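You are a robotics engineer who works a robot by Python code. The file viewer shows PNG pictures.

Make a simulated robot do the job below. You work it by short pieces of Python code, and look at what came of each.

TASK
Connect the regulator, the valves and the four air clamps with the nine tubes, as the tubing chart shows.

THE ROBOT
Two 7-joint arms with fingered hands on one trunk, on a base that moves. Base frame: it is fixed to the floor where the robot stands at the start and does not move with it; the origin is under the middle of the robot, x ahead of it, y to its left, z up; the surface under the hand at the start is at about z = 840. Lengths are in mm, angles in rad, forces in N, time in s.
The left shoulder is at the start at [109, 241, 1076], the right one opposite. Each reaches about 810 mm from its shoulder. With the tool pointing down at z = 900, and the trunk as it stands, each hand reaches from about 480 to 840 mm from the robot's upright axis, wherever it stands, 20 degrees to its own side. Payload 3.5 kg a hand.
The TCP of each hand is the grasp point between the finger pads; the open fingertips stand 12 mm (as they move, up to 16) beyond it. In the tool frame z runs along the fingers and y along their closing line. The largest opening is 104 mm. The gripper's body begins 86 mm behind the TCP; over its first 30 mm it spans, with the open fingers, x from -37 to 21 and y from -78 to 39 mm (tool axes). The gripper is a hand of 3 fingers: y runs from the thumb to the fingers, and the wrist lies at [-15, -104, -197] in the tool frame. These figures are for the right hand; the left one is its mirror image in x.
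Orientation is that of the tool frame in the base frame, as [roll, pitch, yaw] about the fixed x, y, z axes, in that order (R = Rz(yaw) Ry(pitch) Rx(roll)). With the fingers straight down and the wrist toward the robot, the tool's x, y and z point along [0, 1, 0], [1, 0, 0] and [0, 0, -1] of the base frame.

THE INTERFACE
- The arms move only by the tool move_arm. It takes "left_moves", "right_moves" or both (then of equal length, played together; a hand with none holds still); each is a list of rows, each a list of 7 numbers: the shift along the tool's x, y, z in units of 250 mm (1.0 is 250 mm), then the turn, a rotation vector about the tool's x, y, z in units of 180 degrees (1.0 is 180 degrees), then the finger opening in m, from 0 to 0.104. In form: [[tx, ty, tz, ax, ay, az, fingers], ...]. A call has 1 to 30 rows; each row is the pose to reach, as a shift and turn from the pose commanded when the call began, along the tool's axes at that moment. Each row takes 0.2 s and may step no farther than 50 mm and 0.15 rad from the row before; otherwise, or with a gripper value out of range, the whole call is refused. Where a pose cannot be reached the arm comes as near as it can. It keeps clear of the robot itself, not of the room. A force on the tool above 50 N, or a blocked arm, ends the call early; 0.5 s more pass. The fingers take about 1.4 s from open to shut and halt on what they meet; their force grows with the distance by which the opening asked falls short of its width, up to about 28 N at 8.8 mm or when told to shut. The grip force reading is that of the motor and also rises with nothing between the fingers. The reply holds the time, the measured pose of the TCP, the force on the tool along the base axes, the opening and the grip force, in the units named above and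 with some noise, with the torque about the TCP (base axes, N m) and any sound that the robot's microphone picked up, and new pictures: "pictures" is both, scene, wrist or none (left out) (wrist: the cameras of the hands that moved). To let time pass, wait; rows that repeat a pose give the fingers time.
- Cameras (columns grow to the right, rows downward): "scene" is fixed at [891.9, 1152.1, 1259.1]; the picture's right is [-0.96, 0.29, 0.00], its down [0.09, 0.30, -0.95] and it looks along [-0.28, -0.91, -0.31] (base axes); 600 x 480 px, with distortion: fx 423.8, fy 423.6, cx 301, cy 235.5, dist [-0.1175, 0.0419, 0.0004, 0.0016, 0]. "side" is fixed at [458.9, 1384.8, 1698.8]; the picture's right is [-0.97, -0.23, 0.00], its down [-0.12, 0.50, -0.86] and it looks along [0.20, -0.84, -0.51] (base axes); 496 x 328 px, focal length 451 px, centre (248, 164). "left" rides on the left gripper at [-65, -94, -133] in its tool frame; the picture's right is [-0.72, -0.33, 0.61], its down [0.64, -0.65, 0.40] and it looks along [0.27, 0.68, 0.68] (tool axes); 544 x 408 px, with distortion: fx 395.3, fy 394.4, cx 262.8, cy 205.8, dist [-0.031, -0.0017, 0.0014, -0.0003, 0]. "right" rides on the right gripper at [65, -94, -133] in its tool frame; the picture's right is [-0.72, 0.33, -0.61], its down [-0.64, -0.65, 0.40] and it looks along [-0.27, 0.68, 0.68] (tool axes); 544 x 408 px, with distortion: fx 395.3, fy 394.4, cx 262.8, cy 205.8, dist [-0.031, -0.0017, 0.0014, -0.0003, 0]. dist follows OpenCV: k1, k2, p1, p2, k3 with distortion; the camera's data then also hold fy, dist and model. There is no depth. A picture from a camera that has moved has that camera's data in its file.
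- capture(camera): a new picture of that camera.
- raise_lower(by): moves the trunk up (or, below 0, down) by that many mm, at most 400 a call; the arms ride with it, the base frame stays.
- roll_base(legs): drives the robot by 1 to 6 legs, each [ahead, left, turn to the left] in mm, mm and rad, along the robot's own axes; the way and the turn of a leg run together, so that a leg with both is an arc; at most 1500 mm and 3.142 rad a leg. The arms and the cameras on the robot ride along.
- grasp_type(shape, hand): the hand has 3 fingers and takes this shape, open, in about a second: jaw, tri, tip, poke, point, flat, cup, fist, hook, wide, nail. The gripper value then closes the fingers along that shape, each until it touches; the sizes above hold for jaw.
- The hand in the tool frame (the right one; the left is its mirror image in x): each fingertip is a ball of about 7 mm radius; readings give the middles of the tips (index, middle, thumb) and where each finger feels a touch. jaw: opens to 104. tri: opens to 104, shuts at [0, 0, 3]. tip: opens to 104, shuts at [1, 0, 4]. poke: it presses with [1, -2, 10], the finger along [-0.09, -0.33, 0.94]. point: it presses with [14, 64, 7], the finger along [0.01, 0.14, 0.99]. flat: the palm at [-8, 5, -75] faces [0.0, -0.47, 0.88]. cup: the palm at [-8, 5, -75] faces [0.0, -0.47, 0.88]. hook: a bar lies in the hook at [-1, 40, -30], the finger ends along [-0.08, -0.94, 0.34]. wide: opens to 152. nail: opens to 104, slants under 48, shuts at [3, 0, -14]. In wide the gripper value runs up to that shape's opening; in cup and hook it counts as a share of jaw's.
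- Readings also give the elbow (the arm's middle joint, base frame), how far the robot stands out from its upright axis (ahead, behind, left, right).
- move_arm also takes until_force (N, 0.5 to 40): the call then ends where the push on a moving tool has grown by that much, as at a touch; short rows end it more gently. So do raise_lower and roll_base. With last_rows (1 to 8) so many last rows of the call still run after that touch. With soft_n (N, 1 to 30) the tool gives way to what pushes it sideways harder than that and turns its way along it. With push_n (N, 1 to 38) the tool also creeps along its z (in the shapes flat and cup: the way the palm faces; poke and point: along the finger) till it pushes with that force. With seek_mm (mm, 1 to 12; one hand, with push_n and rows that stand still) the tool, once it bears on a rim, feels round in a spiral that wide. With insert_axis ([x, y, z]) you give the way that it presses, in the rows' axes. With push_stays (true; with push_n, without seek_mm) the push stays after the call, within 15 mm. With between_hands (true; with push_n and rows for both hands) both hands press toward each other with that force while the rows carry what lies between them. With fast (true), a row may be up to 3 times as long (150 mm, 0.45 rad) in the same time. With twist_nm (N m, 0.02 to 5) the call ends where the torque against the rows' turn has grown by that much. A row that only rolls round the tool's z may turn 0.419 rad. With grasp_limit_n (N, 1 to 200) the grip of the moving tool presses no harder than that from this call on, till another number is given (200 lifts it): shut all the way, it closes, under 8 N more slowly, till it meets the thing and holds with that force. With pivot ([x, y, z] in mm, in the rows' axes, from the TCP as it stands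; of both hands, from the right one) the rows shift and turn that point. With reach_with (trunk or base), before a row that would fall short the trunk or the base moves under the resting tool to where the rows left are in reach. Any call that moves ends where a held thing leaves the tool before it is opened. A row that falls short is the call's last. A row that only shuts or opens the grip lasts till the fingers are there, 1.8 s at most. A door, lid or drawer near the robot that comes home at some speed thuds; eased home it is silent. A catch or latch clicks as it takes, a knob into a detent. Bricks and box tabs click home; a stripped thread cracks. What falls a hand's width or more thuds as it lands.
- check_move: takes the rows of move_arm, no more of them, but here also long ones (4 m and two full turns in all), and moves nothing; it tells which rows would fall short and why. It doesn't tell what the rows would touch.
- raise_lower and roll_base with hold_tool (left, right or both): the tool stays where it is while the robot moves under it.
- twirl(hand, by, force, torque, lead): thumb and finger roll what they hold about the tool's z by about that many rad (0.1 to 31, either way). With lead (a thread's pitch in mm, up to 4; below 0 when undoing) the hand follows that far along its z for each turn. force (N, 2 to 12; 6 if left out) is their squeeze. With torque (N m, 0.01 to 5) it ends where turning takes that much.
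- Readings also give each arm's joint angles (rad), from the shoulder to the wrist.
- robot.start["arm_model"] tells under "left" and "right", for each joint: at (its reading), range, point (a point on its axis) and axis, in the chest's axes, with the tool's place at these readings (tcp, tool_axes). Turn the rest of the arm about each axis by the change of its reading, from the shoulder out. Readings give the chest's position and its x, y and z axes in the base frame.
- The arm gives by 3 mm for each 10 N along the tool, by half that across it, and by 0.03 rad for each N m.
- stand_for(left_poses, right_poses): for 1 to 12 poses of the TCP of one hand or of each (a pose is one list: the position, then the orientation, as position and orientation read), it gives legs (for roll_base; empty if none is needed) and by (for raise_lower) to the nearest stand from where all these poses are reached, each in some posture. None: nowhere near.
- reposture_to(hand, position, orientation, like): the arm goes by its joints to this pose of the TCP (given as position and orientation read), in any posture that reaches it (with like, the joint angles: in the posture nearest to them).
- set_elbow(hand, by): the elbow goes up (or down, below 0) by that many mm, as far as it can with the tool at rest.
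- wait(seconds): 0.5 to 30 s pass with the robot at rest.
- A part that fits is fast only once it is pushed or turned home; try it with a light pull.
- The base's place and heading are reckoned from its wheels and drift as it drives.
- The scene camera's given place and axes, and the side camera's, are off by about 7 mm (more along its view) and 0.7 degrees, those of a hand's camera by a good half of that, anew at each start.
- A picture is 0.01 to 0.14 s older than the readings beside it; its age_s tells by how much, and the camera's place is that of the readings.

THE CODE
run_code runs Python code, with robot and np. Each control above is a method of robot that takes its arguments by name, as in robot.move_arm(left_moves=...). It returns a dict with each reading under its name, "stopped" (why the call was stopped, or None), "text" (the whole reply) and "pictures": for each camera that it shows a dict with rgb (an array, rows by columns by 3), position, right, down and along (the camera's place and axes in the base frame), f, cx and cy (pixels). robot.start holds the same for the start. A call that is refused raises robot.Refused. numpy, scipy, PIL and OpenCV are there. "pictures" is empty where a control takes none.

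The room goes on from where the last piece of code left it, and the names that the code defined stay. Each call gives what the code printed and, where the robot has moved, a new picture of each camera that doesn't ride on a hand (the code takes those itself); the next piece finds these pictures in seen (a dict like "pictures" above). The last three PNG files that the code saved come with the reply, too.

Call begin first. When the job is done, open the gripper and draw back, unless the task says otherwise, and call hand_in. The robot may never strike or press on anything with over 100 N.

Request:
begin()

```text
The code runs in /workdir/runs/start0.
time: 0.0
left_position: [427.8, 224.3, 1133.5]
left_orientation: [3.141, 0.001, 1.572]
left_contact_force: [0.4, 0.1, 0.1]
left_ft_torque: [0.0, 0.01, -0.04]
left_width: 103.6
left_grip_force: 0.0
left_shape: jaw
left_fingertips: [[-5.1, 58.8, 2.6], [11.2, 58.9, 3.6], [0.1, -58.7, 1.5]]
left_joint angles: [2.166, 0.89, -0.93, 2.128, 1.62, -2.011, 1.187]
left_elbow: [299.2, 458.7, 1162.5]
right_position: [467.3, -178.2, 1191.1]
right_orientation: [-3.14, 0.0, 1.571]
right_contact_force: [-0.9, 0.6, -0.5]
right_ft_torque: [0.01, 0.01, 0.0]
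right_width: 103.7
right_grip_force: 0.0
right_shape: jaw
right_fingertips: [[6.2, 58.5, 3.1], [-10.6, 59.6, 3.6], [0.0, -59.4, 2.2]]
right_joint angles: [2.325, 0.663, -1.056, 1.805, 1.555, -2.011, 1.108]
right_elbow: [323.6, -409.3, 1210.1]
trunk travel left (down, up): [-175.0, 579.0]
robot x, y, heading: [1.2, 2.8, -0.0]
stands out: [544.0, 240.0, 533.0, 481.0]
chest position: [90.0, -0.6, 1081.9]
chest axes: [[0.9685, 0.0, -0.2489], [0.0, 1.0, 0.0], [0.2489, 0.0, 0.9685]]
at 0 s; pictures: scene, side
```

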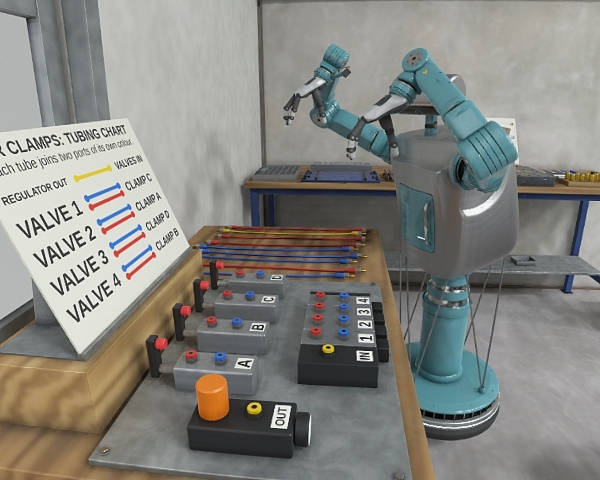

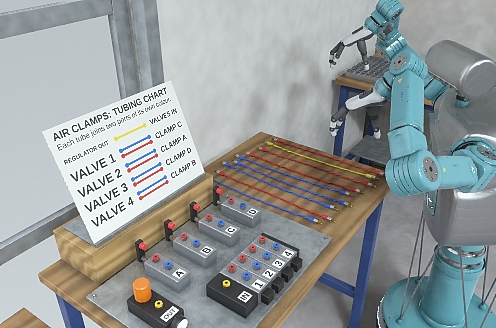

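```python
from PIL import Image
import cv2, os
print(robot.start.keys())
print(robot.start['arm_model'])
def sv(p,name,scale=2,crop=None):
    im=p['rgb'] if isinstance(p,dict) else p
    im=np.asarray(im).astype(np.uint8)
    if crop is not None:
        x0,y0,x1,y1=crop; im=im[y0:y1,x0:x1]
    im=cv2.resize(im,None,fx=scale,fy=scale,interpolation=cv2.INTER_CUBIC)
    Image.fromarray(im).save(name)
P={}
for c in ['scene','side','left','right']:
    r=robot.capture(camera=c)
    P[c]=r['pictures'][c]
    print({k:v for k,v in P[c].items() if k!='rgb'})
print(r.keys())
sv(P['scene'],'a.png',3,(0,110,440,480)); sv(P['left'],'b.png',2); sv(P['right'],'c.png',2)
```

```text
dict_keys(['stopped', 'text', 'time', 'left_position', 'left_orientation', 'left_contact_force', 'left_ft_torque', 'left_width', 'left_grip_force', 'left_shape', 'left_fingertips', 'left_joint angles', 'left_elbow', 'right_position', 'right_orientation', 'right_contact_force', 'right_ft_torque', 'right_width', 'right_grip_force', 'right_shape', 'right_fingertips', 'right_joint angles', 'right_elbow', 'trunk travel left (down, up)', 'robot x, y, heading', 'stands out', 'chest position', 'chest axes', 'pictures', 'arm_model'])
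{'left': {'at': [2.1656, 0.89012, -0.93096, 2.12791, 1.61949, -2.0101, 1.18735], 'range': [[-1.15192, 2.96706], [-0.40143, 2.56563], [-2.56563, 2.56563], [0.03491, 2.51327], [-2.86234, 2.86234], [-2.00713, 2.00713], [-3.00197, 3.00197]], 'point': [[20.0, 173.5, 0.0], [20.0, 240.5, 0.0], [67.2, 310.8, 31.9], [182.4, 460.4, 130.6], [187.1, 396.9, 199.2], [164.2, 238.0, 299.5], [207.1, 238.0, 265.2]], 'axis': [[0.0, -1.0, 0.0], [-0.5603, 0.0, 0.8283], [-0.5212, -0.7772, -0.3526], [0.8338, -0.3757, -0.4045], [0.1212, 0.8394, -0.5298], [-0.5785, -0.374, -0.7249], [-0.7816, 0.0, 0.6238]], 'slides': [False, False, False, False, False, False, False], 'tcp': [314.4, 222.9, 134.4], 'tool_axes': [[0.0, 1.0, 0.0001], [0.9685, -0.0001, 0.2488], [0.2488, 0.0001, -0.9685]]}, 'right': {'at': [2.3246, 0.66392, -1.05645, 1.80432, 1.55474, -2.0101, 1.10759], 'range': [[-1.15192, 2.96706], [-0.40143, 2.56563], [-2.56563, 2.56563], [0.03491, 2.51327], [-2.86234, 2.86234], [-2.00713, 2.00713], [-3.00197, 3.00197]], 'point': [[20.0, -173.5, 0.0], [20.0, -240.5, 0.0], [72.0, -296.3, 48.8], [194.8, -406.7, 183.4], [204.1, -347.2, 255.1], [188.9, -193.9, 365.2], [231.9, -193.9, 330.8]], 'axis': [[0.0, -1.0, 0.0], [0.6844, 0.0, -0.7291], [0.5743, -0.6162, 0.539], [-0.8169, -0.3874, 0.4274], [-0.0799, 0.8097, 0.5814], [0.558, -0.4469, 0.6992], [0.7815, -0.0002, -0.6239]], 'slides': [False, False, False, False, False, False, False], 'tcp': [339.2, -178.8, 200.1], 'tool_axes': [[0.0002, 1.0, 0.0], [0.9686, -0.0002, 0.2487], [0.2487, -0.0001, -0.9686]]}}
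{'position': array([ 891.9, 1152.1, 1259.1]), 'right': array([-0.9567,  0.2911,  0.    ]), 'down': array([ 0.0904,  0.2969, -0.9506]), 'along': array([-0.2767, -0.9094, -0.3104]), 'f': 423.8, 'cx': 301.0, 'cy': 235.5, 'fy': 423.6, 'dist': array([-0.1175,  0.0419,  0.0004,  0.0016,  0.    ]), 'model': 'radial', 'age_s': 0.026}
{'position': array([ 458.9, 1384.8, 1698.8]), 'right': array([-0.9721, -0.2346,  0.    ]), 'down': array([-0.1197,  0.496 , -0.86  ]), 'along': array([ 0.2018, -0.836 , -0.5103]), 'f': 450.6, 'cx': 248.0, 'cy': 164.0, 'age_s': 0.028}
{'position': array([ 332.3,  158.7, 1265.8]), 'right': array([-0.3252, -0.7202, -0.6129]), 'down': array([-0.6528,  0.6398, -0.4055]), 'along': array([ 0.6841,  0.2683, -0.6782]), 'f': 395.3, 'cx': 262.8, 'cy': 205.8, 'fy': 394.4, 'dist': array([-0.031 , -0.0017,  0.0014, -0.0003,  0.    ]), 'model': 'radial', 'age_s': 0.047}
{'position': array([ 374.5, -115. , 1322.8]), 'right': array([ 0.3255, -0.7197,  0.6131]), 'down': array([-0.6532, -0.64  , -0.4045]), 'along': array([ 0.6836, -0.2688, -0.6785]), 'f': 395.3, 'cx': 262.8, 'cy': 205.8, 'fy': 394.4, 'dist': array([-0.031 , -0.0017,  0.0014, -0.0003,  0.    ]), 'model': 'radial', 'age_s': 0.045}
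dict_keys(['stopped', 'text', 'taken', 'pictures'])
at 0 s; pictures: a.png, b.png, c.png
```

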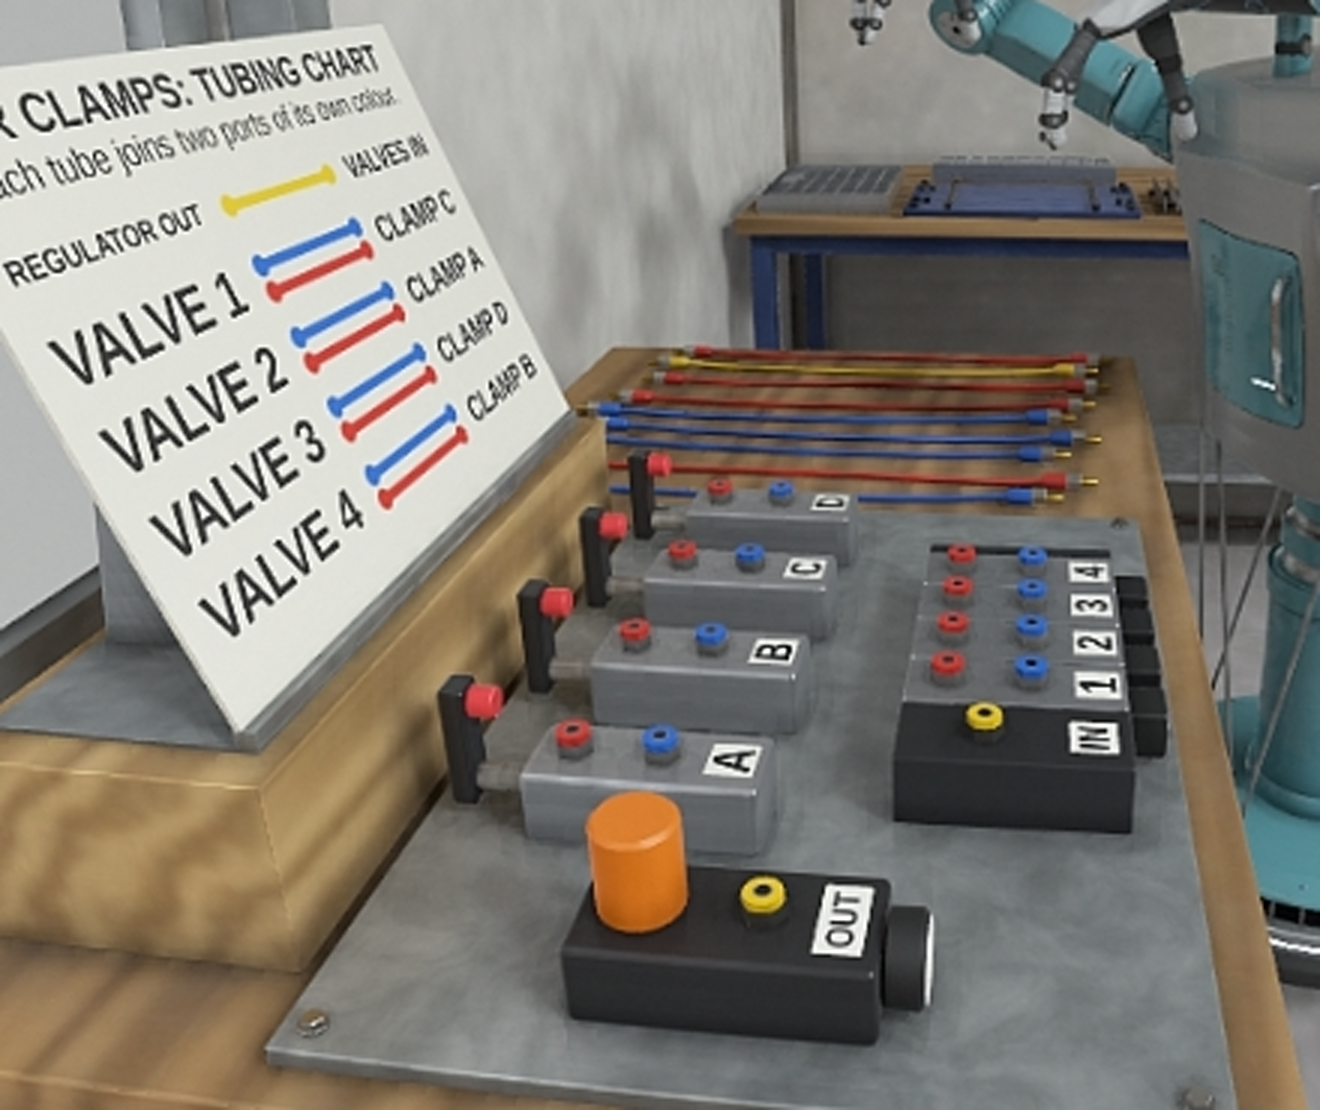

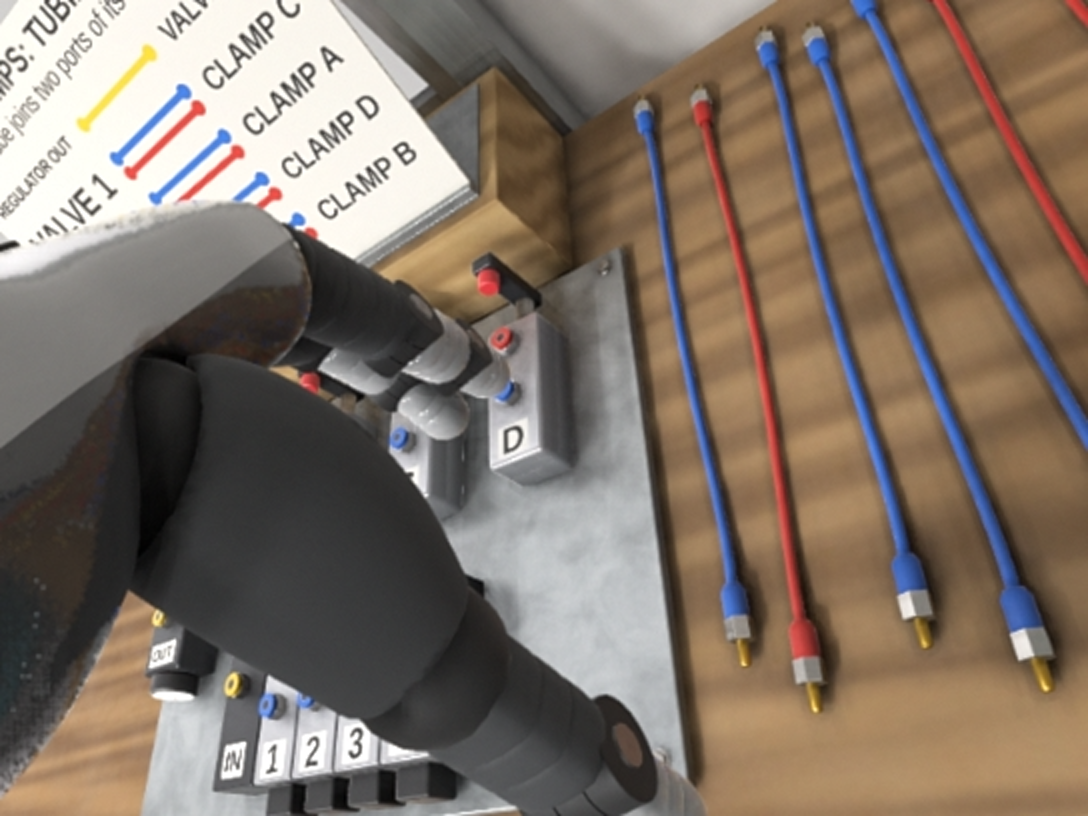

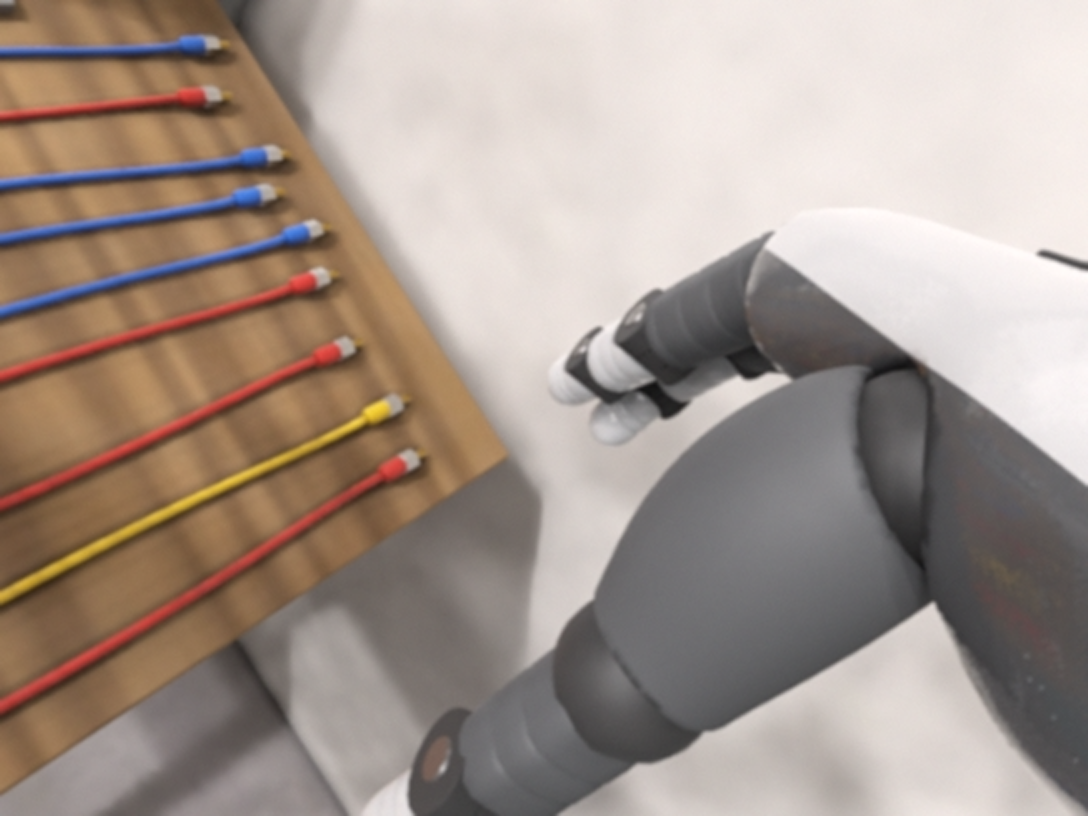

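```python
from scipy.spatial.transform import Rotation as Rot
np.set_printoptions(precision=2,suppress=True,linewidth=160)
def Kd(p):
    K=np.array([[p['f'],0,p['cx']],[0,p.get('fy',p['f']),p['cy']],[0,0,1.]])
    return K,np.array(p.get('dist',np.zeros(5)),float)
def Rc(p): return np.stack([p['right'],p['down'],p['along']],1)
def ray(p,uv):
    K,d=Kd(p)
    n=cv2.undistortPoints(np.array(uv,float).reshape(1,1,2),K,d).ravel()
    v=Rc(p)@np.array([n[0],n[1],1.]); return np.array(p['position'],float),v/np.linalg.norm(v)
def onz(p,uv,z):
    o,v=ray(p,uv); return o+v*(z-o[2])/v[2]
def proj(p,X):
    K,d=Kd(p); X=np.array(X,float).reshape(-1,3)
    Y=(X-p['position'])@Rc(p)
    uv,_=cv2.projectPoints(Y,np.zeros(3),np.zeros(3),K,d); return uv.reshape(-1,2)
def tri(obs):
    A=np.zeros((3,3));b=np.zeros(3)
    rs=[ray(p,uv) for p,uv in obs]
    for o,v in rs:
        M=np.eye(3)-np.outer(v,v);A+=M;b+=M@o
    X=np.linalg.solve(A,b)
    return X,[float(np.linalg.norm(np.cross(X-o,v))) for o,v in rs]
sc=lambda x,y:((x+.5)/3-.5,(y+.5)/3-.5+110)
lf=lambda x,y:((x+.5)/2-.5,(y+.5)/2-.5)
print('Dred',tri([(P['scene'],sc(720,486)),(P['left'],lf(502,338))]))
print('IN',tri([(P['scene'],sc(984,713)),(P['left'],lf(234,684))]))
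print('v1b',tri([(P['scene'],sc(1031,663)),(P['left'],lf(270,705))]))
print('Cb',tri([(P['scene'],sc(749,551)),(P['left'],lf(400,437))]))
print('OUT',tri([(P['scene'],sc(763,890)),(P['left'],lf(157,618))]))
print('tip1',tri([(P['scene'],sc(1063,497)),(P['left'],lf(745,664))]))
print('tip2',tri([(P['scene'],sc(1097,481)),(P['left'],lf(816,710))]))
print('tip3',tri([(P['scene'],sc(1071,454)),(P['left'],lf(926,646))]))
print('tip4',tri([(P['scene'],sc(1101,439)),(P['left'],lf(1047,690))]))
sv(P['side'],'a.png',4,(80,120,400,328))
```

```text
Dred (array([773.81, 294.94, 898.96]), [3.0465924781190785, 3.0465924781190052])
IN (array([691.73, 630.88, 897.91]), [0.8629686411703201, 0.8629686411701535])
v1b (array([650.4 , 592.37, 897.92]), [1.0156587083199122, 1.0156587083199824])
Cb (array([772.53, 408.6 , 898.37]), [2.0606198693455897, 2.060619869345513])
OUT (array([824.46, 731.53, 899.15]), [0.3371165536318476, 0.33711655363211207])
tip1 (array([493.75, 277.17, 846.39]), [3.444632849191304, 3.444632849191222])
tip2 (array([453.98, 257.18, 847.34]), [3.3484382412038425, 3.3484382412039486])
tip3 (array([450.13, 194.72, 847.95]), [3.5813989311487493, 3.5813989311488905])
tip4 (array([407.6 , 165.41, 846.6 ]), [4.000482500519204, 4.000482500519274])
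at 0 s; pictures: a.png
```

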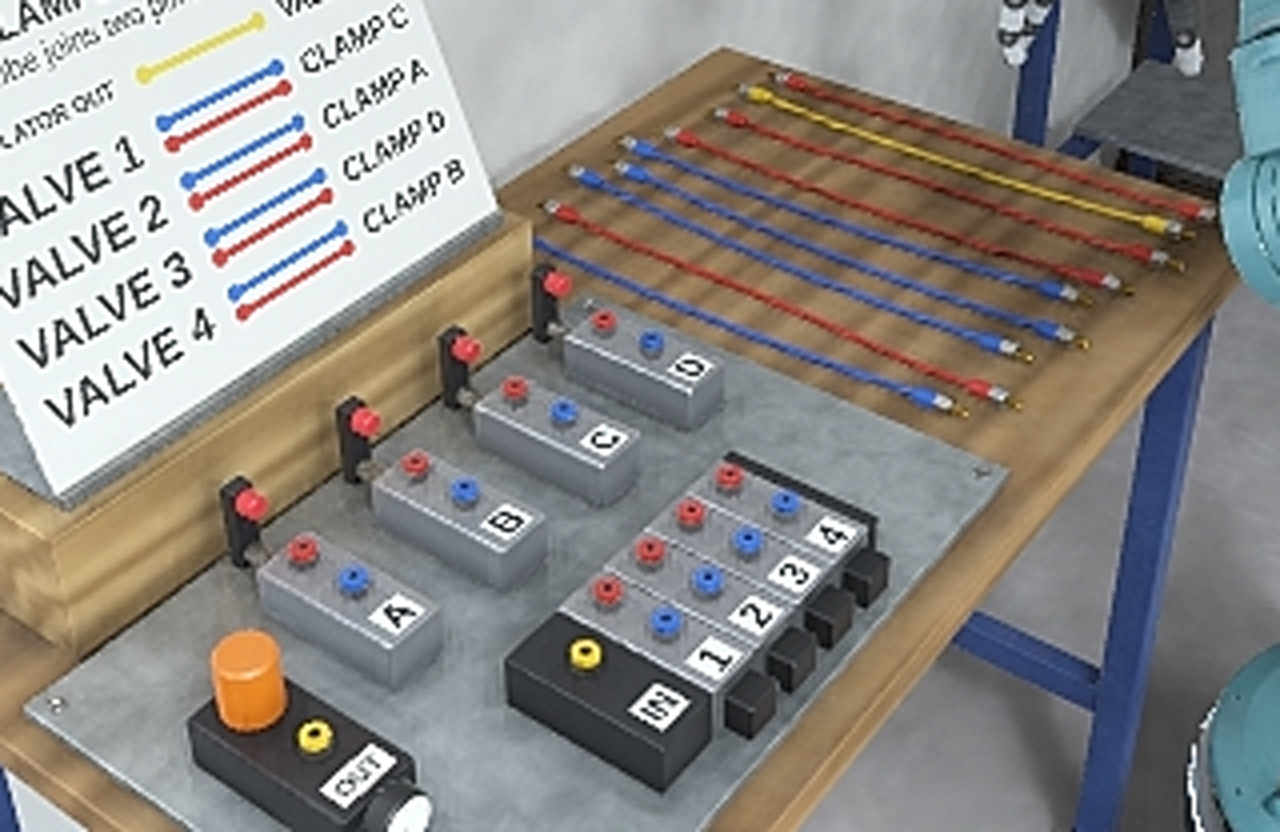

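```python
sd=lambda x,y:((x+.5)/4-.5+80,(y+.5)/4-.5+120)
pts={'Ar':((573,733),(302,549)),'Ab':((660,738),(353,578)),'Br':((634,630),(415,463)),'Bb':((711,633),(464,489)),
'Cr':((682,549),(513,387)),'Cb':((749,551),(563,410)),'Dr':((720,486),(603,319)),'Db':((780,488),(651,341)),
'1r':((947,660),(607,589)),'1b':((1031,663),(666,620)),'2r':((952,619),(650,548)),'2b':((1031,624),(707,578)),
'3r':((957,584),(690,511)),'3b':((1031,587),(747,538)),'4r':((961,551),(729,475)),'4b':((1032,555),(785,501)),
'IN':((984,713),(585,653)),'OUT':((763,890),(314,734))}
port0={}
for k,(a,b) in pts.items():
    X,e=tri([(P['scene'],sc(*a)),(P['side'],sd(*b))])
    port0[k]=onz(P['scene'],sc(*a),898)
    print(k,X,np.round(e,1),onz(P['scene'],sc(*a),898),onz(P['side'],sd(*b),898))
for n,uv in dict(c1=(722,47),c2=(1225,215),e1=(1225,280),e2=(780,830),pl1=(1008,470),pl2=(25,712),blk=(533,300),blk2=(75,650)).items():
    print(n,onz(P['side'],sd(*uv),840))
for uv in [(965,412),(1020,405),(1032,358),(1087,345),(1092,300),(1133,292),(1185,268),(1193,236)]:
    print(onz(P['side'],sd(*uv),847))
for uv in [(548,205),(572,170),(618,167),(622,140),(668,132),(718,113),(742,90),(772,75)]:
    print(onz(P['side'],sd(*uv),847))
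```

```text
Ar [894.75 592.47 901.13] [2.4 2.4] [893.62 591.43 898.  ] [898.57 586.5  898.  ]
Ab [853.18 609.19 901.2 ] [1.9 1.9] [852.13 607.39 898.  ] [856.29 603.78 898.  ]
Br [854.91 493.57 899.81] [2.6 2.6] [853.63 494.84 898.  ] [858.06 488.3  898.  ]
Bb [813.01 512.72 901.48] [2.2 2.2] [811.55 510.42 898.  ] [816.33 506.12 898.  ]
Cr [814.74 399.94 902.44] [2.7 2.7] [812.8  395.94 898.  ] [819.04 390.85 898.  ]
Cb [773.05 415.09 901.67] [1.8 1.8] [771.35 411.13 898.  ] [775.95 408.17 898.  ]
Dr [774.32 302.36 902.12] [2.7 2.7] [772.16 298.53 898.  ] [778.25 292.86 898.  ]
Db [732.82 319.13 901.48] [1.7 1.7] [730.95 314.64 898.  ] [735.32 312.08 898.  ]
1r [695.02 582.13 902.81] [1.3 1.3] [692.35 576.74 898.  ] [697.26 575.55 898.  ]
1b [652.99 599.37 903.04] [1. 1.] [649.7  593.26 898.  ] [654.77 593.08 898.  ]
2r [677.88 540.24 903.14] [1.5 1.5] [674.81 534.04 898.  ] [680.19 532.83 898.  ]
2b [636.41 558.07 902.65] [1.5 1.5] [633.26 553.08 898.  ] [638.3  551.17 898.  ]
3r [660.88 499.82 903.15] [1.6 1.6] [657.6  493.38 898.  ] [663.16 491.95 898.  ]
3b [619.29 516.22 902.85] [1.5 1.5] [615.8  510.45 898.  ] [621.12 508.83 898.  ]
4r [643.57 458.12 903.27] [1.4 1.4] [639.98 450.56 898.  ] [645.65 450.05 898.  ]
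4b [601.89 475.13 902.71] [1.7 1.7] [598.34 469.55 898.  ] [603.7  467.33 898.  ]
IN [693.74 636.93 902.69] [0.9 0.9] [691.15 631.69 898.  ] [695.66 631.31 898.  ]
OUT [825.8  734.3  903.41] [1.3 1.3] [824.5  729.89 898.  ] [829.18 728.26 898.  ]
c1 [ 812.19 -298.6   840.  ]
c2 [299.34 -74.41 840.  ]
e1 [301.56  33.99 840.  ]
e2 [564.5  684.18 840.  ]
pl1 [461.5  328.86 840.  ]
pl2 [1037.99  706.47  840.  ]
blk [865.75 200.97 840.  ]
blk2 [1034.6   651.69  840.  ]
[498.62 276.69 847.  ]
[458.64 258.2  847.  ]
[453.85 195.14 847.  ]
[412.23 167.14 847.  ]
[410.9  101.65 847.  ]
[378.04  81.62 847.  ]
[335.66  34.07 847.  ]
[328.7  -19.83 847.  ]
[894.48  63.22 847.  ]
[890.99  -1.78 847.  ]
[850.72 -17.19 847.  ]
[860.34 -67.63 847.  ]
[821.15 -93.25 847.  ]
[ 782.34 -142.04  847.  ]
[ 769.16 -194.99  847.  ]
[ 745.94 -234.32  847.  ]
at 0 s; pictures: none, as the robot has not moved
```

```python
print(r['text'])
lib='''
import numpy as np, cv2
from scipy.spatial.transform import Rotation as Rot
'''
TH=np.radians(-22.5)
U=np.array([np.cos(TH),np.sin(TH),0]);V=np.array([-np.sin(TH),np.cos(TH),0]);Z=np.array([0,0,1.])
B=np.stack([U,V,Z],1)
for k in port0: print(k,B.T@port0[k])
# chart corners
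for n,(a,b) in dict(bl=((80,356),(96,246)),br=((190,246),(204,173)),tr=((128,118),(167,80))).items():
    X,e=tri([(P['scene'],a),(P['side'],b)]);print(n,B.T@X,e)
for n,(a,b) in dict(blk=((260,785),(68,535)),blkr=((605,420),(532,222)),levA=((456,678),(232,482)),knob=((634,815),(247,652)),pl=((268,1052),(25,712))).items():
    X,e=tri([(P['scene'],sc(*a)),(P['side'],sd(*b))]);print(n,B.T@X,e)
sv(P['left'],'a.png',6,(350,260,544,370))
```

```text
taken
Ar [599.26 888.38 898.  ]
Ab [554.83 887.25 898.  ]
Br [599.28 783.84 898.  ]
Bb [554.44 782.13 898.  ]
Cr [599.41 676.84 898.  ]
Cb [555.3  675.01 898.  ]
Dr [599.14 571.3  898.  ]
Db [554.9  570.41 898.  ]
1r [418.94 797.79 898.  ]
1b [373.22 796.73 898.  ]
2r [419.07 751.63 898.  ]
2b [373.4  753.32 898.  ]
3r [418.74 707.48 898.  ]
3b [373.58 707.25 898.  ]
4r [418.84 661.18 898.  ]
4b [373.11 662.79 898.  ]
IN [396.8 848.1 898. ]
OUT [482.42 989.85 898.  ]
bl [717.88 975.84 941.19] [0.5669236964384028, 0.5669236964384586]
br [710.27 566.95 953.28] [1.6934836508290645, 1.693483650828767]
tr [ 824.61  572.67 1231.48] [6.941224446238768, 6.941224446238792]
blk [708.64 983.39 924.95] [1.244115126109109, 1.2441151261092416]
blkr [694.1  544.12 938.28] [3.175455172038574, 3.175455172038647]
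levA [657.08 892.29 929.78] [2.6197218085148917, 2.619721808514727]
knob [534.64 991.68 933.9 ] [1.337179318116347, 1.3371793181160994]
pl [ 676.77 1055.99  850.76] [1.4881235269221582, 1.4881235269218132]
at 0 s; pictures: a.png
```

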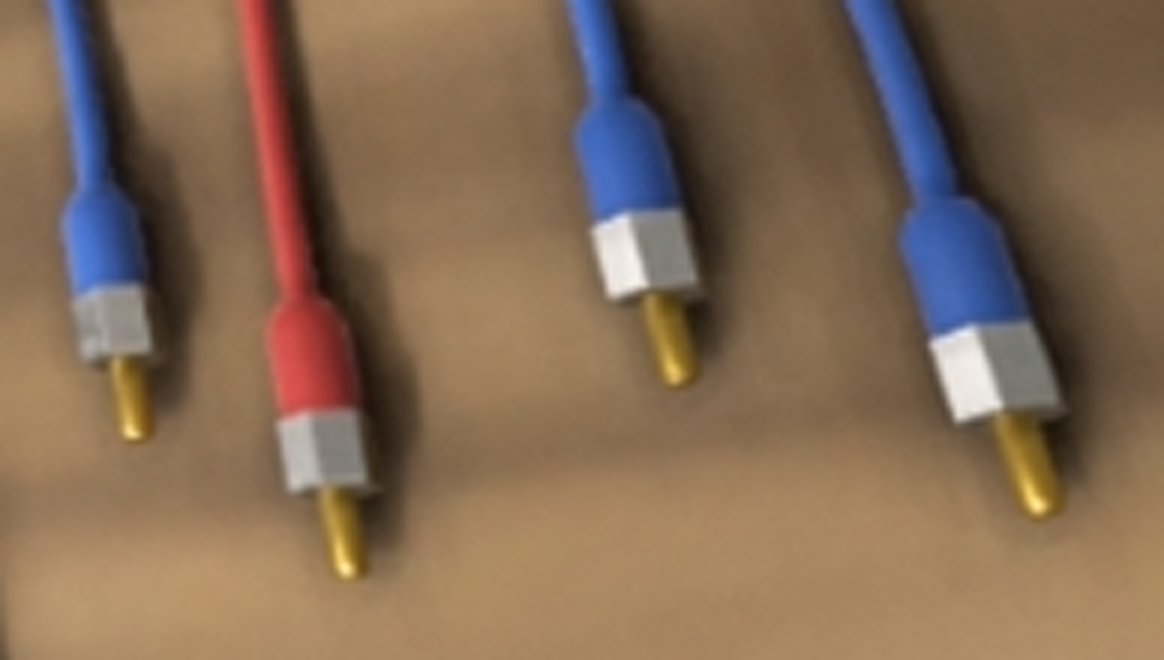

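```python
from scipy.spatial.transform import Slerp
from scipy.optimize import least_squares
S=dict(robot.start)
def upd(r):
    for k,v in r.items():
        if k!='pictures': S[k]=v
    return r
def pose(h): return np.array(S[h+'_position'],float),Rot.from_euler('xyz',S[h+'_orientation']).as_matrix()
def eul(R): return list(Rot.from_matrix(R).as_euler('xyz'))
def rowof(p0,R0,p,R,w):
    return list(R0.T@(p-p0)/250)+list(Rot.from_matrix(R0.T@R).as_rotvec()/np.pi)+[float(w)/1000]
def ang(Ra,Rb): return np.linalg.norm(Rot.from_matrix(Ra.T@Rb).as_rotvec())
def lerp(a,b,t):
    return a[0]+(b[0]-a[0])*t, a[1]@Rot.from_rotvec(Rot.from_matrix(a[1].T@b[1]).as_rotvec()*t).as_matrix()
W={'left':104,'right':104}
def go(left=None,right=None,step=35,astep=0.11,wl=None,wr=None,hold=0,**kw):
    """left/right: target (p,R); straight line, both together"""
    T={h:t for h,t in (('left',left),('right',right)) if t is not None}
    if wl is not None: W['left']=wl
    if wr is not None: W['right']=wr
    while True:
        cur={h:pose(h) for h in T}
        n=max(1,max(int(np.ceil(max(np.linalg.norm(T[h][0]-cur[h][0])/step,ang(T[h][1],cur[h][1])/astep))) for h in T))
        m=min(n,30-hold)
        a={}
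        for h in T:
            rows=[rowof(*cur[h],*lerp(cur[h],T[h],(i+1)/n),W[h]) for i in range(m)]
            rows+= [rows[-1]]*hold
            a[h+'_moves']=rows
        r=upd(robot.move_arm(**a,**kw))
        if r['stopped']: print('STOPPED:',r['stopped']); break
        if m==n: break
    for h in T:
        p,R=pose(h); e=np.linalg.norm(p-T[h][0]); ea=ang(R,T[h][1])
        if e>3 or ea>0.025: print(h,'off by',round(e,1),round(ea,3))
    return r
def show(*hs):
    for h in hs or ('left','right'):
        p,R=pose(h)
        print(h,'uvz',B.T@p,'z',B.T@R[:,2],'y',B.T@R[:,1],'F',B.T@np.array(S[h+'_contact_force']),'w',S[h+'_width'],'g',S[h+'_grip_force'],'q',np.array(S[h+'_joint angles']))
def cap(c):
    return robot.capture(camera=c)['pictures'][c]
AM=robot.start['arm_model']
def fk(h,q):
    m=AM[h]; R=np.eye(3); t=np.zeros(3); pts=[]
    for i in range(7):
        a=np.array(m['axis'][i]);a/=np.linalg.norm(a);c=np.array(m['point'][i])
        pts.append(R@c+t)
        Ri=Rot.from_rotvec(a*(q[i]-m['at'][i])).as_matrix()
        t=t+R@(c-Ri@c); R=R@Ri
    return R@np.array(m['tcp'])+t, R@np.array(m['tool_axes']).T, pts
r=upd(robot.roll_base(legs=[[-30,0,0],[0,0,TH],[0,450,0]]))
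print(r['text'])
```

```text
time: 4.6
left_position: [620.5, 456.3, 1133.0]
left_orientation: [-3.141, 0.001, 1.179]
left_contact_force: [-0.3, -0.8, -0.1]
left_ft_torque: [0.03, -0.01, 0.0]
left_width: 103.6
left_grip_force: 0.2
left_shape: jaw
left_fingertips: [[-5.1, 58.8, 2.6], [11.2, 58.9, 3.6], [0.1, -58.7, 1.5]]
left_joint angles: [2.166, 0.89, -0.93, 2.128, 1.62, -2.011, 1.187]
left_elbow: [591.9, 724.3, 1162.7]
right_position: [503.5, 68.9, 1191.0]
right_orientation: [3.141, 0.001, 1.177]
right_contact_force: [0.7, -0.3, 0.1]
right_ft_torque: [0.0, -0.01, 0.01]
right_width: 103.7
right_grip_force: 0.1
right_shape: jaw
right_fingertips: [[6.2, 58.5, 3.1], [-10.6, 59.6, 3.6], [0.0, -59.4, 2.2]]
right_joint angles: [2.325, 0.663, -1.056, 1.805, 1.555, -2.011, 1.108]
right_elbow: [283.0, -90.1, 1212.2]
trunk travel left (down, up): [-175.0, 579.0]
robot x, y, heading: [139.0, 413.7, -0.391]
stands out: [544.0, 240.0, 534.0, 481.0]
chest position: [222.6, 379.0, 1080.6]
chest axes: [[0.8947, -0.371, -0.2489], [0.383, 0.9238, -0.0003], [0.23, -0.0951, 0.9685]]
at 5 s; pictures: scene, side
```

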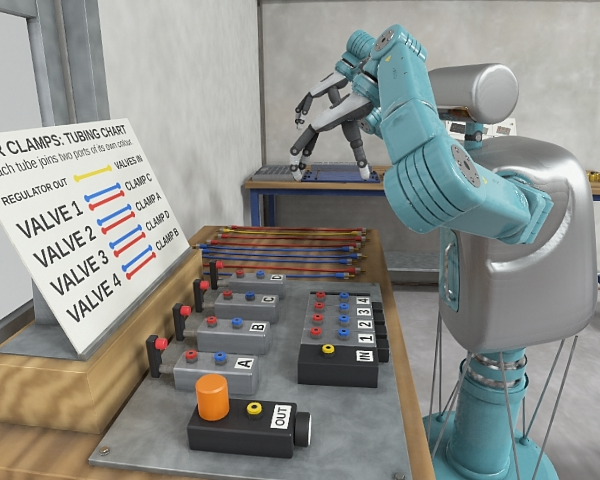

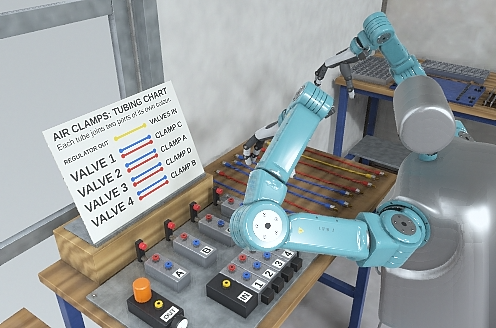

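```python
ims=[];ims2=[]
for shp in ['jaw','tri','tip','nail']:
    r=upd(robot.grasp_type(shape=shp,hand='left'))
    print(shp,'open',S['left_fingertips'])
    for w in (34,15):
        r=upd(robot.move_arm(left_moves=[[0,0,0,0,0,0,w/1000]]))
        print(w,S['left_width'],S['left_fingertips'],S['left_grip_force'])
    ims.append(cap('left')['rgb']); ims2.append(cap('scene')['rgb'][80:200,270:390])
sv(np.vstack([np.hstack(ims[:2]),np.hstack(ims[2:])]),'a.png',1)
sv(np.hstack(ims2),'b.png',3)
```

```text
jaw open [[-5.1, 58.8, 2.6], [11.2, 58.9, 3.6], [0.1, -58.7, 1.5]]
34 33.4 [[-5.8, 23.4, 4.4], [10.7, 24.0, 4.3], [0.4, -25.2, 3.3]] 0.1
15 15.1 [[-6.3, 12.9, 2.9], [10.5, 12.4, 4.3], [-0.7, -10.0, 0.9]] 0.0
tri open [[-8.9, 57.8, 3.6], [9.0, 57.0, 4.9], [0.1, -58.5, 1.7]]
34 33.0 [[-9.5, 22.7, 3.7], [8.8, 23.6, 2.1], [-0.5, -23.3, 1.9]] 0.1
15 16.5 [[-7.5, 12.1, 2.7], [9.3, 13.1, 3.4], [-1.3, -10.8, 1.0]] 0.1
tip open [[-1.0, 57.0, 2.7], [8.0, -4.1, -46.2], [-0.1, -58.6, 1.9]]
34 29.3 [[0.2, 24.2, 4.5], [8.9, -4.1, -47.2], [-0.3, -24.8, 3.8]] 0.0
15 14.3 [[-1.7, 4.8, 1.6], [8.8, -4.4, -49.3], [-0.7, -8.6, 1.1]] 0.2
nail open [[-0.2, 58.4, 2.7], [8.4, -3.5, -46.9], [0.4, -58.6, 2.6]]
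34 33.5 [[-1.5, 24.5, -13.9], [8.4, -3.5, -46.9], [-1.0, -25.6, -15.6]] 0.0
15 15.0 [[-3.2, 14.1, -13.7], [9.1, -3.4, -48.3], [-3.3, -15.4, -14.7]] 0.0
at 22 s; pictures: scene, side, a.png, b.png
```

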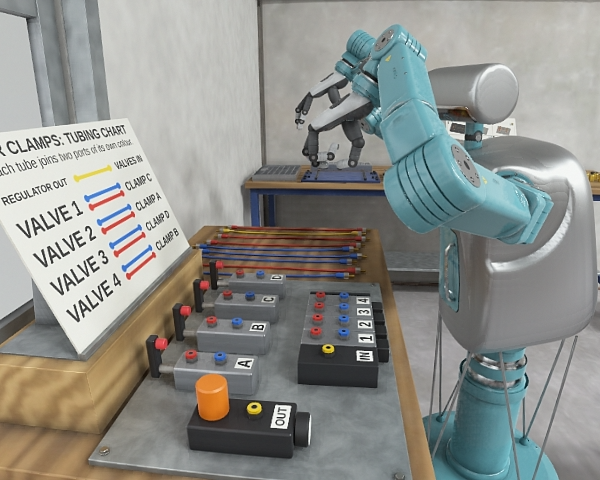

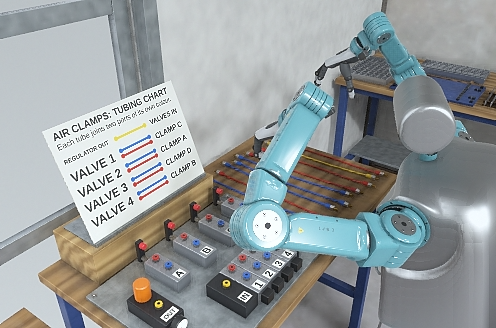

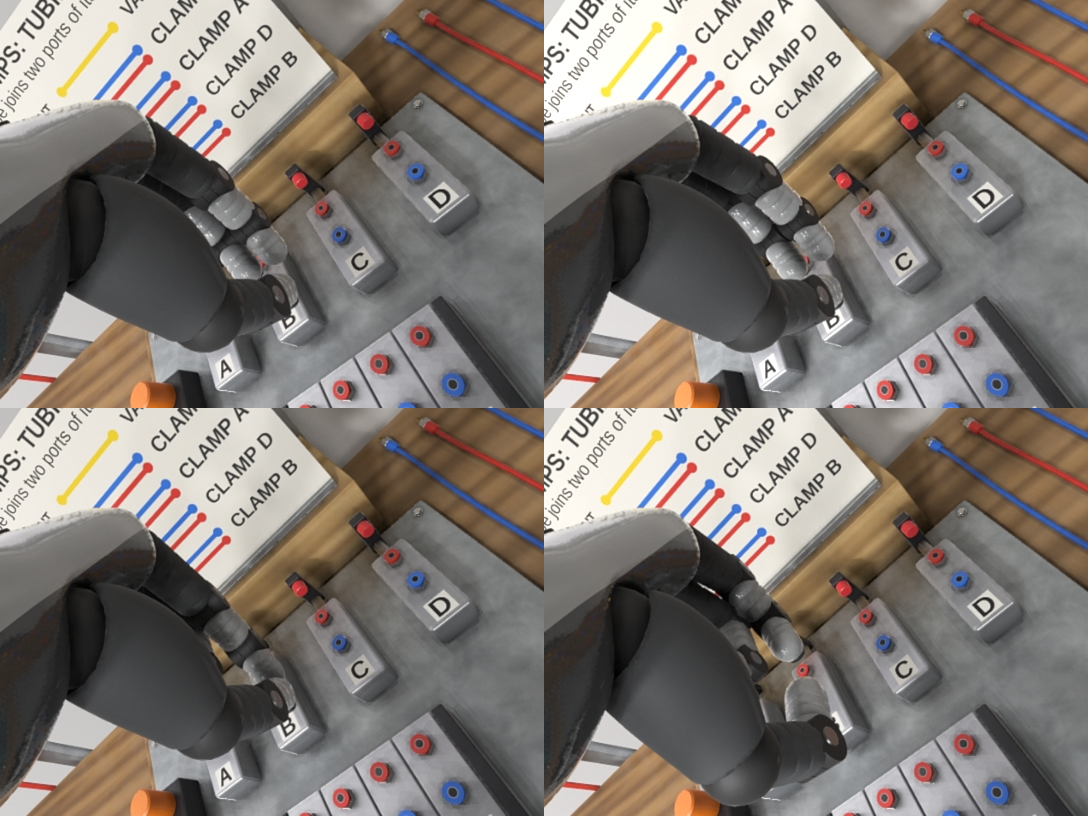

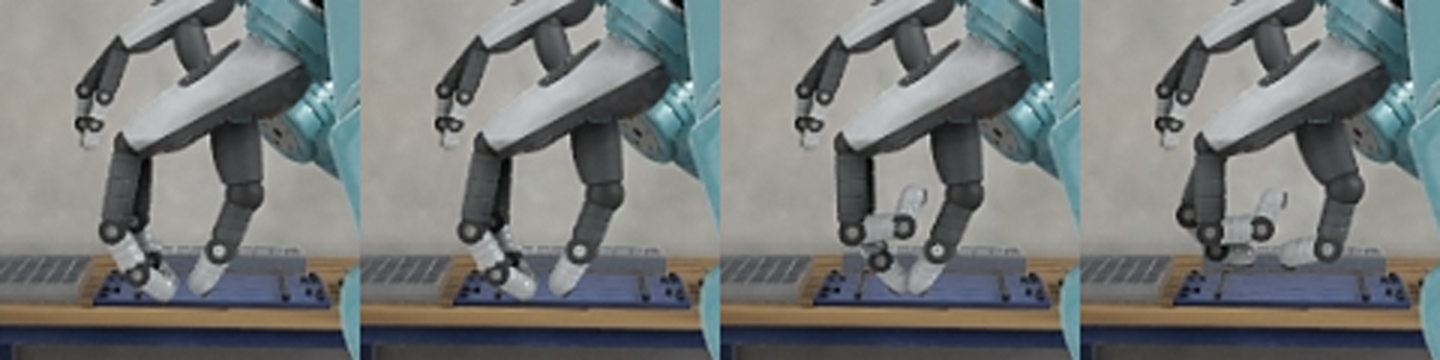

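```python
def ori(psi,a=0,b=0):
    psi=np.radians(psi); y=np.cos(psi)*U+np.sin(psi)*V; z=-Z; x=np.cross(y,z)
    return np.stack([x,y,z],1)@Rot.from_euler('y',a,degrees=True).as_matrix()@Rot.from_euler('x',b,degrees=True).as_matrix()
def PT(u,v,z): return B@np.array([u,v,z],float)
def chk(left=None,right=None):
    a={}
    for h,t in (('left',left),('right',right)):
        if t is not None:
            ts=t if isinstance(t,list) else [t]
            a[h+'_moves']=[rowof(*pose(h),*x,W[h]) for x in ts]
    r=robot.check_move(**a); return r['text']
upd(robot.grasp_type(shape='tip',hand='left'));upd(robot.grasp_type(shape='tip',hand='right'))
r=upd(robot.roll_base(legs=[[0,250,0]]))
go(left=pose('left'),right=pose('right'),wl=30,wr=30)
show()
LP=[(PT(380,860,1040),ori(0)),(PT(430,880,1030),ori(-45,10)),(PT(480,830,1030),ori(-90,0)),(PT(420,800,1000),ori(-90,35)),(PT(480,800,1020),ori(-80,-30))]
print(chk(left=LP))
```

```text
left uvz [ 398.31  906.53 1132.9 ] z [-0.  0. -1.] y [ 1.  0. -0.] F [-0.57 -0.45  0.3 ] w 30.4 g 0.0 q [ 2.17  0.89 -0.93  2.13  1.62 -2.01  1.19]
right uvz [ 438.06  506.38 1190.  ] z [ 0. -0. -1.] y [1. 0. 0.] F [ 0.7  0.4 -0.1] w 30.6 g 0.0 q [ 2.33  0.66 -1.06  1.8   1.55 -2.01  1.11]
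every row is in reach
left fingertips at the last pose, as now bent (base frame): [[742.0, 534.0, 1017.0], [781.0, 553.0, 1056.0], [752.0, 577.0, 1018.0]]
at 28 s; pictures: scene, side
```

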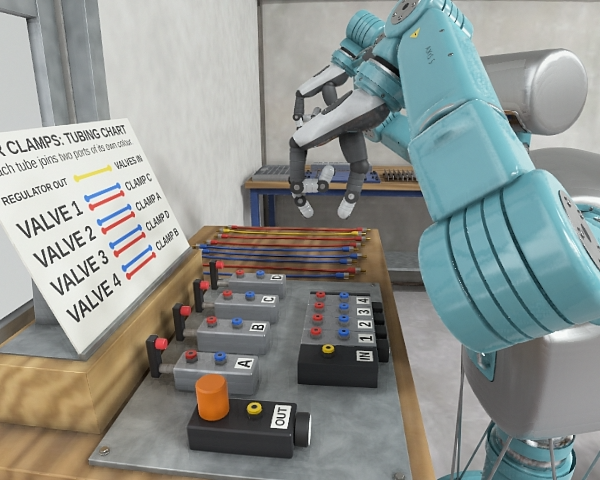

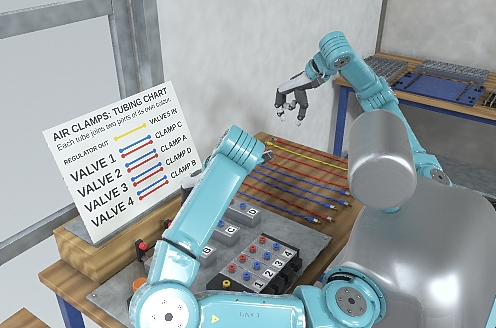

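```python
def shot(h):
    r=upd(robot.wait(seconds=0.5))
    p=cap(h); p['tool']=pose(h); p['hand']=h
    return p
CL=[]
for t in LP:
    go(left=t); CL.append(shot('left')); show('left')
def mosaic(ims,nc=2):
    ims=[np.asarray(i['rgb'] if isinstance(i,dict) else i).astype(np.uint8) for i in ims]
    while len(ims)%nc: ims.append(np.zeros_like(ims[0]))
    return np.vstack([np.hstack(ims[i:i+nc]) for i in range(0,len(ims),nc)])
def marks(p,pts,col=(0,255,0),im=None):
    im=np.ascontiguousarray(p['rgb'].astype(np.uint8).copy()) if im is None else im
    for X in pts:
        if (np.array(X)-p['position'])@p['along']<20: continue
        uv=proj(p,X)[0]
        if abs(uv).max()<2000: cv2.drawMarker(im,(int(round(uv[0])),int(round(uv[1]))),col,cv2.MARKER_CROSS,6,1)
    return im
sv(mosaic([marks(p,port0.values()) for p in CL],3),'a.png',1)
for p in CL:
    pp,R=p['tool']; print(R.T@(p['position']-pp),(R.T@Rc(p)).T.round(4).tolist())
```

```text
left uvz [ 377.56  860.7  1039.7 ] z [-0.  0. -1.] y [ 1.  0. -0.] F [-0.25  0.33 -0.1 ] w 29.9 g 0.2 q [ 2.19  0.9  -1.21  2.43  1.57 -1.79  1.5 ]
left uvz [ 432.27  879.14 1030.2 ] z [ 0.12  0.12 -0.98] y [ 0.7  -0.71  0.  ] F [-0.98  0.03 -0.8 ] w 29.9 g 0.0 q [ 1.98  1.06 -1.16  2.23  1.58 -1.42  0.37]
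left uvz [ 481.24  829.4  1030.  ] z [ 0.   -0.01 -1.  ] y [-0.   -1.    0.01] F [-0.39 -1.14 -0.3 ] w 29.9 g 0.0 q [ 1.85  0.74 -1.11  1.61  2.01 -1.52 -0.6 ]
left off by 3.4 0.008
left uvz [ 417.78  802.03 1000.8 ] z [ 0.57  0.01 -0.82] y [-0.   -1.   -0.01] F [-0.09 -0.04  0.5 ] w 29.9 g 0.2 q [ 1.78  1.   -1.11  2.43  1.44 -1.13 -0.28]
left uvz [ 481.74  800.49 1018.7 ] z [-0.49 -0.09 -0.87] y [ 0.17 -0.99  0.  ] F [-0.69  0.36 -0.6 ] w 29.9 g 0.0 q [ 1.84  0.56 -1.21  1.25  2.23 -1.64 -0.38]
[ -64.69  -95.53 -133.31] [[-0.7206, -0.3247, 0.6127], [0.6395, -0.6528, 0.4061], [0.2681, 0.6844, 0.6781]]
[ -65.37  -94.75 -132.77] [[-0.7197, -0.3274, 0.6124], [0.6409, -0.6525, 0.4043], [0.2672, 0.6834, 0.6794]]
[ -65.31  -94.37 -132.86] [[-0.7192, -0.3269, 0.6131], [0.6414, -0.6518, 0.4048], [0.2673, 0.6844, 0.6784]]
[ -65.67  -93.81 -134.07] [[-0.719, -0.3254, 0.614], [0.6402, -0.6539, 0.403], [0.2704, 0.6829, 0.6786]]
[ -65.25  -93.79 -131.29] [[-0.7209, -0.3251, 0.612], [0.6394, -0.6528, 0.4063], [0.2674, 0.6843, 0.6785]]
at 40 s; pictures: scene, side, a.png
```

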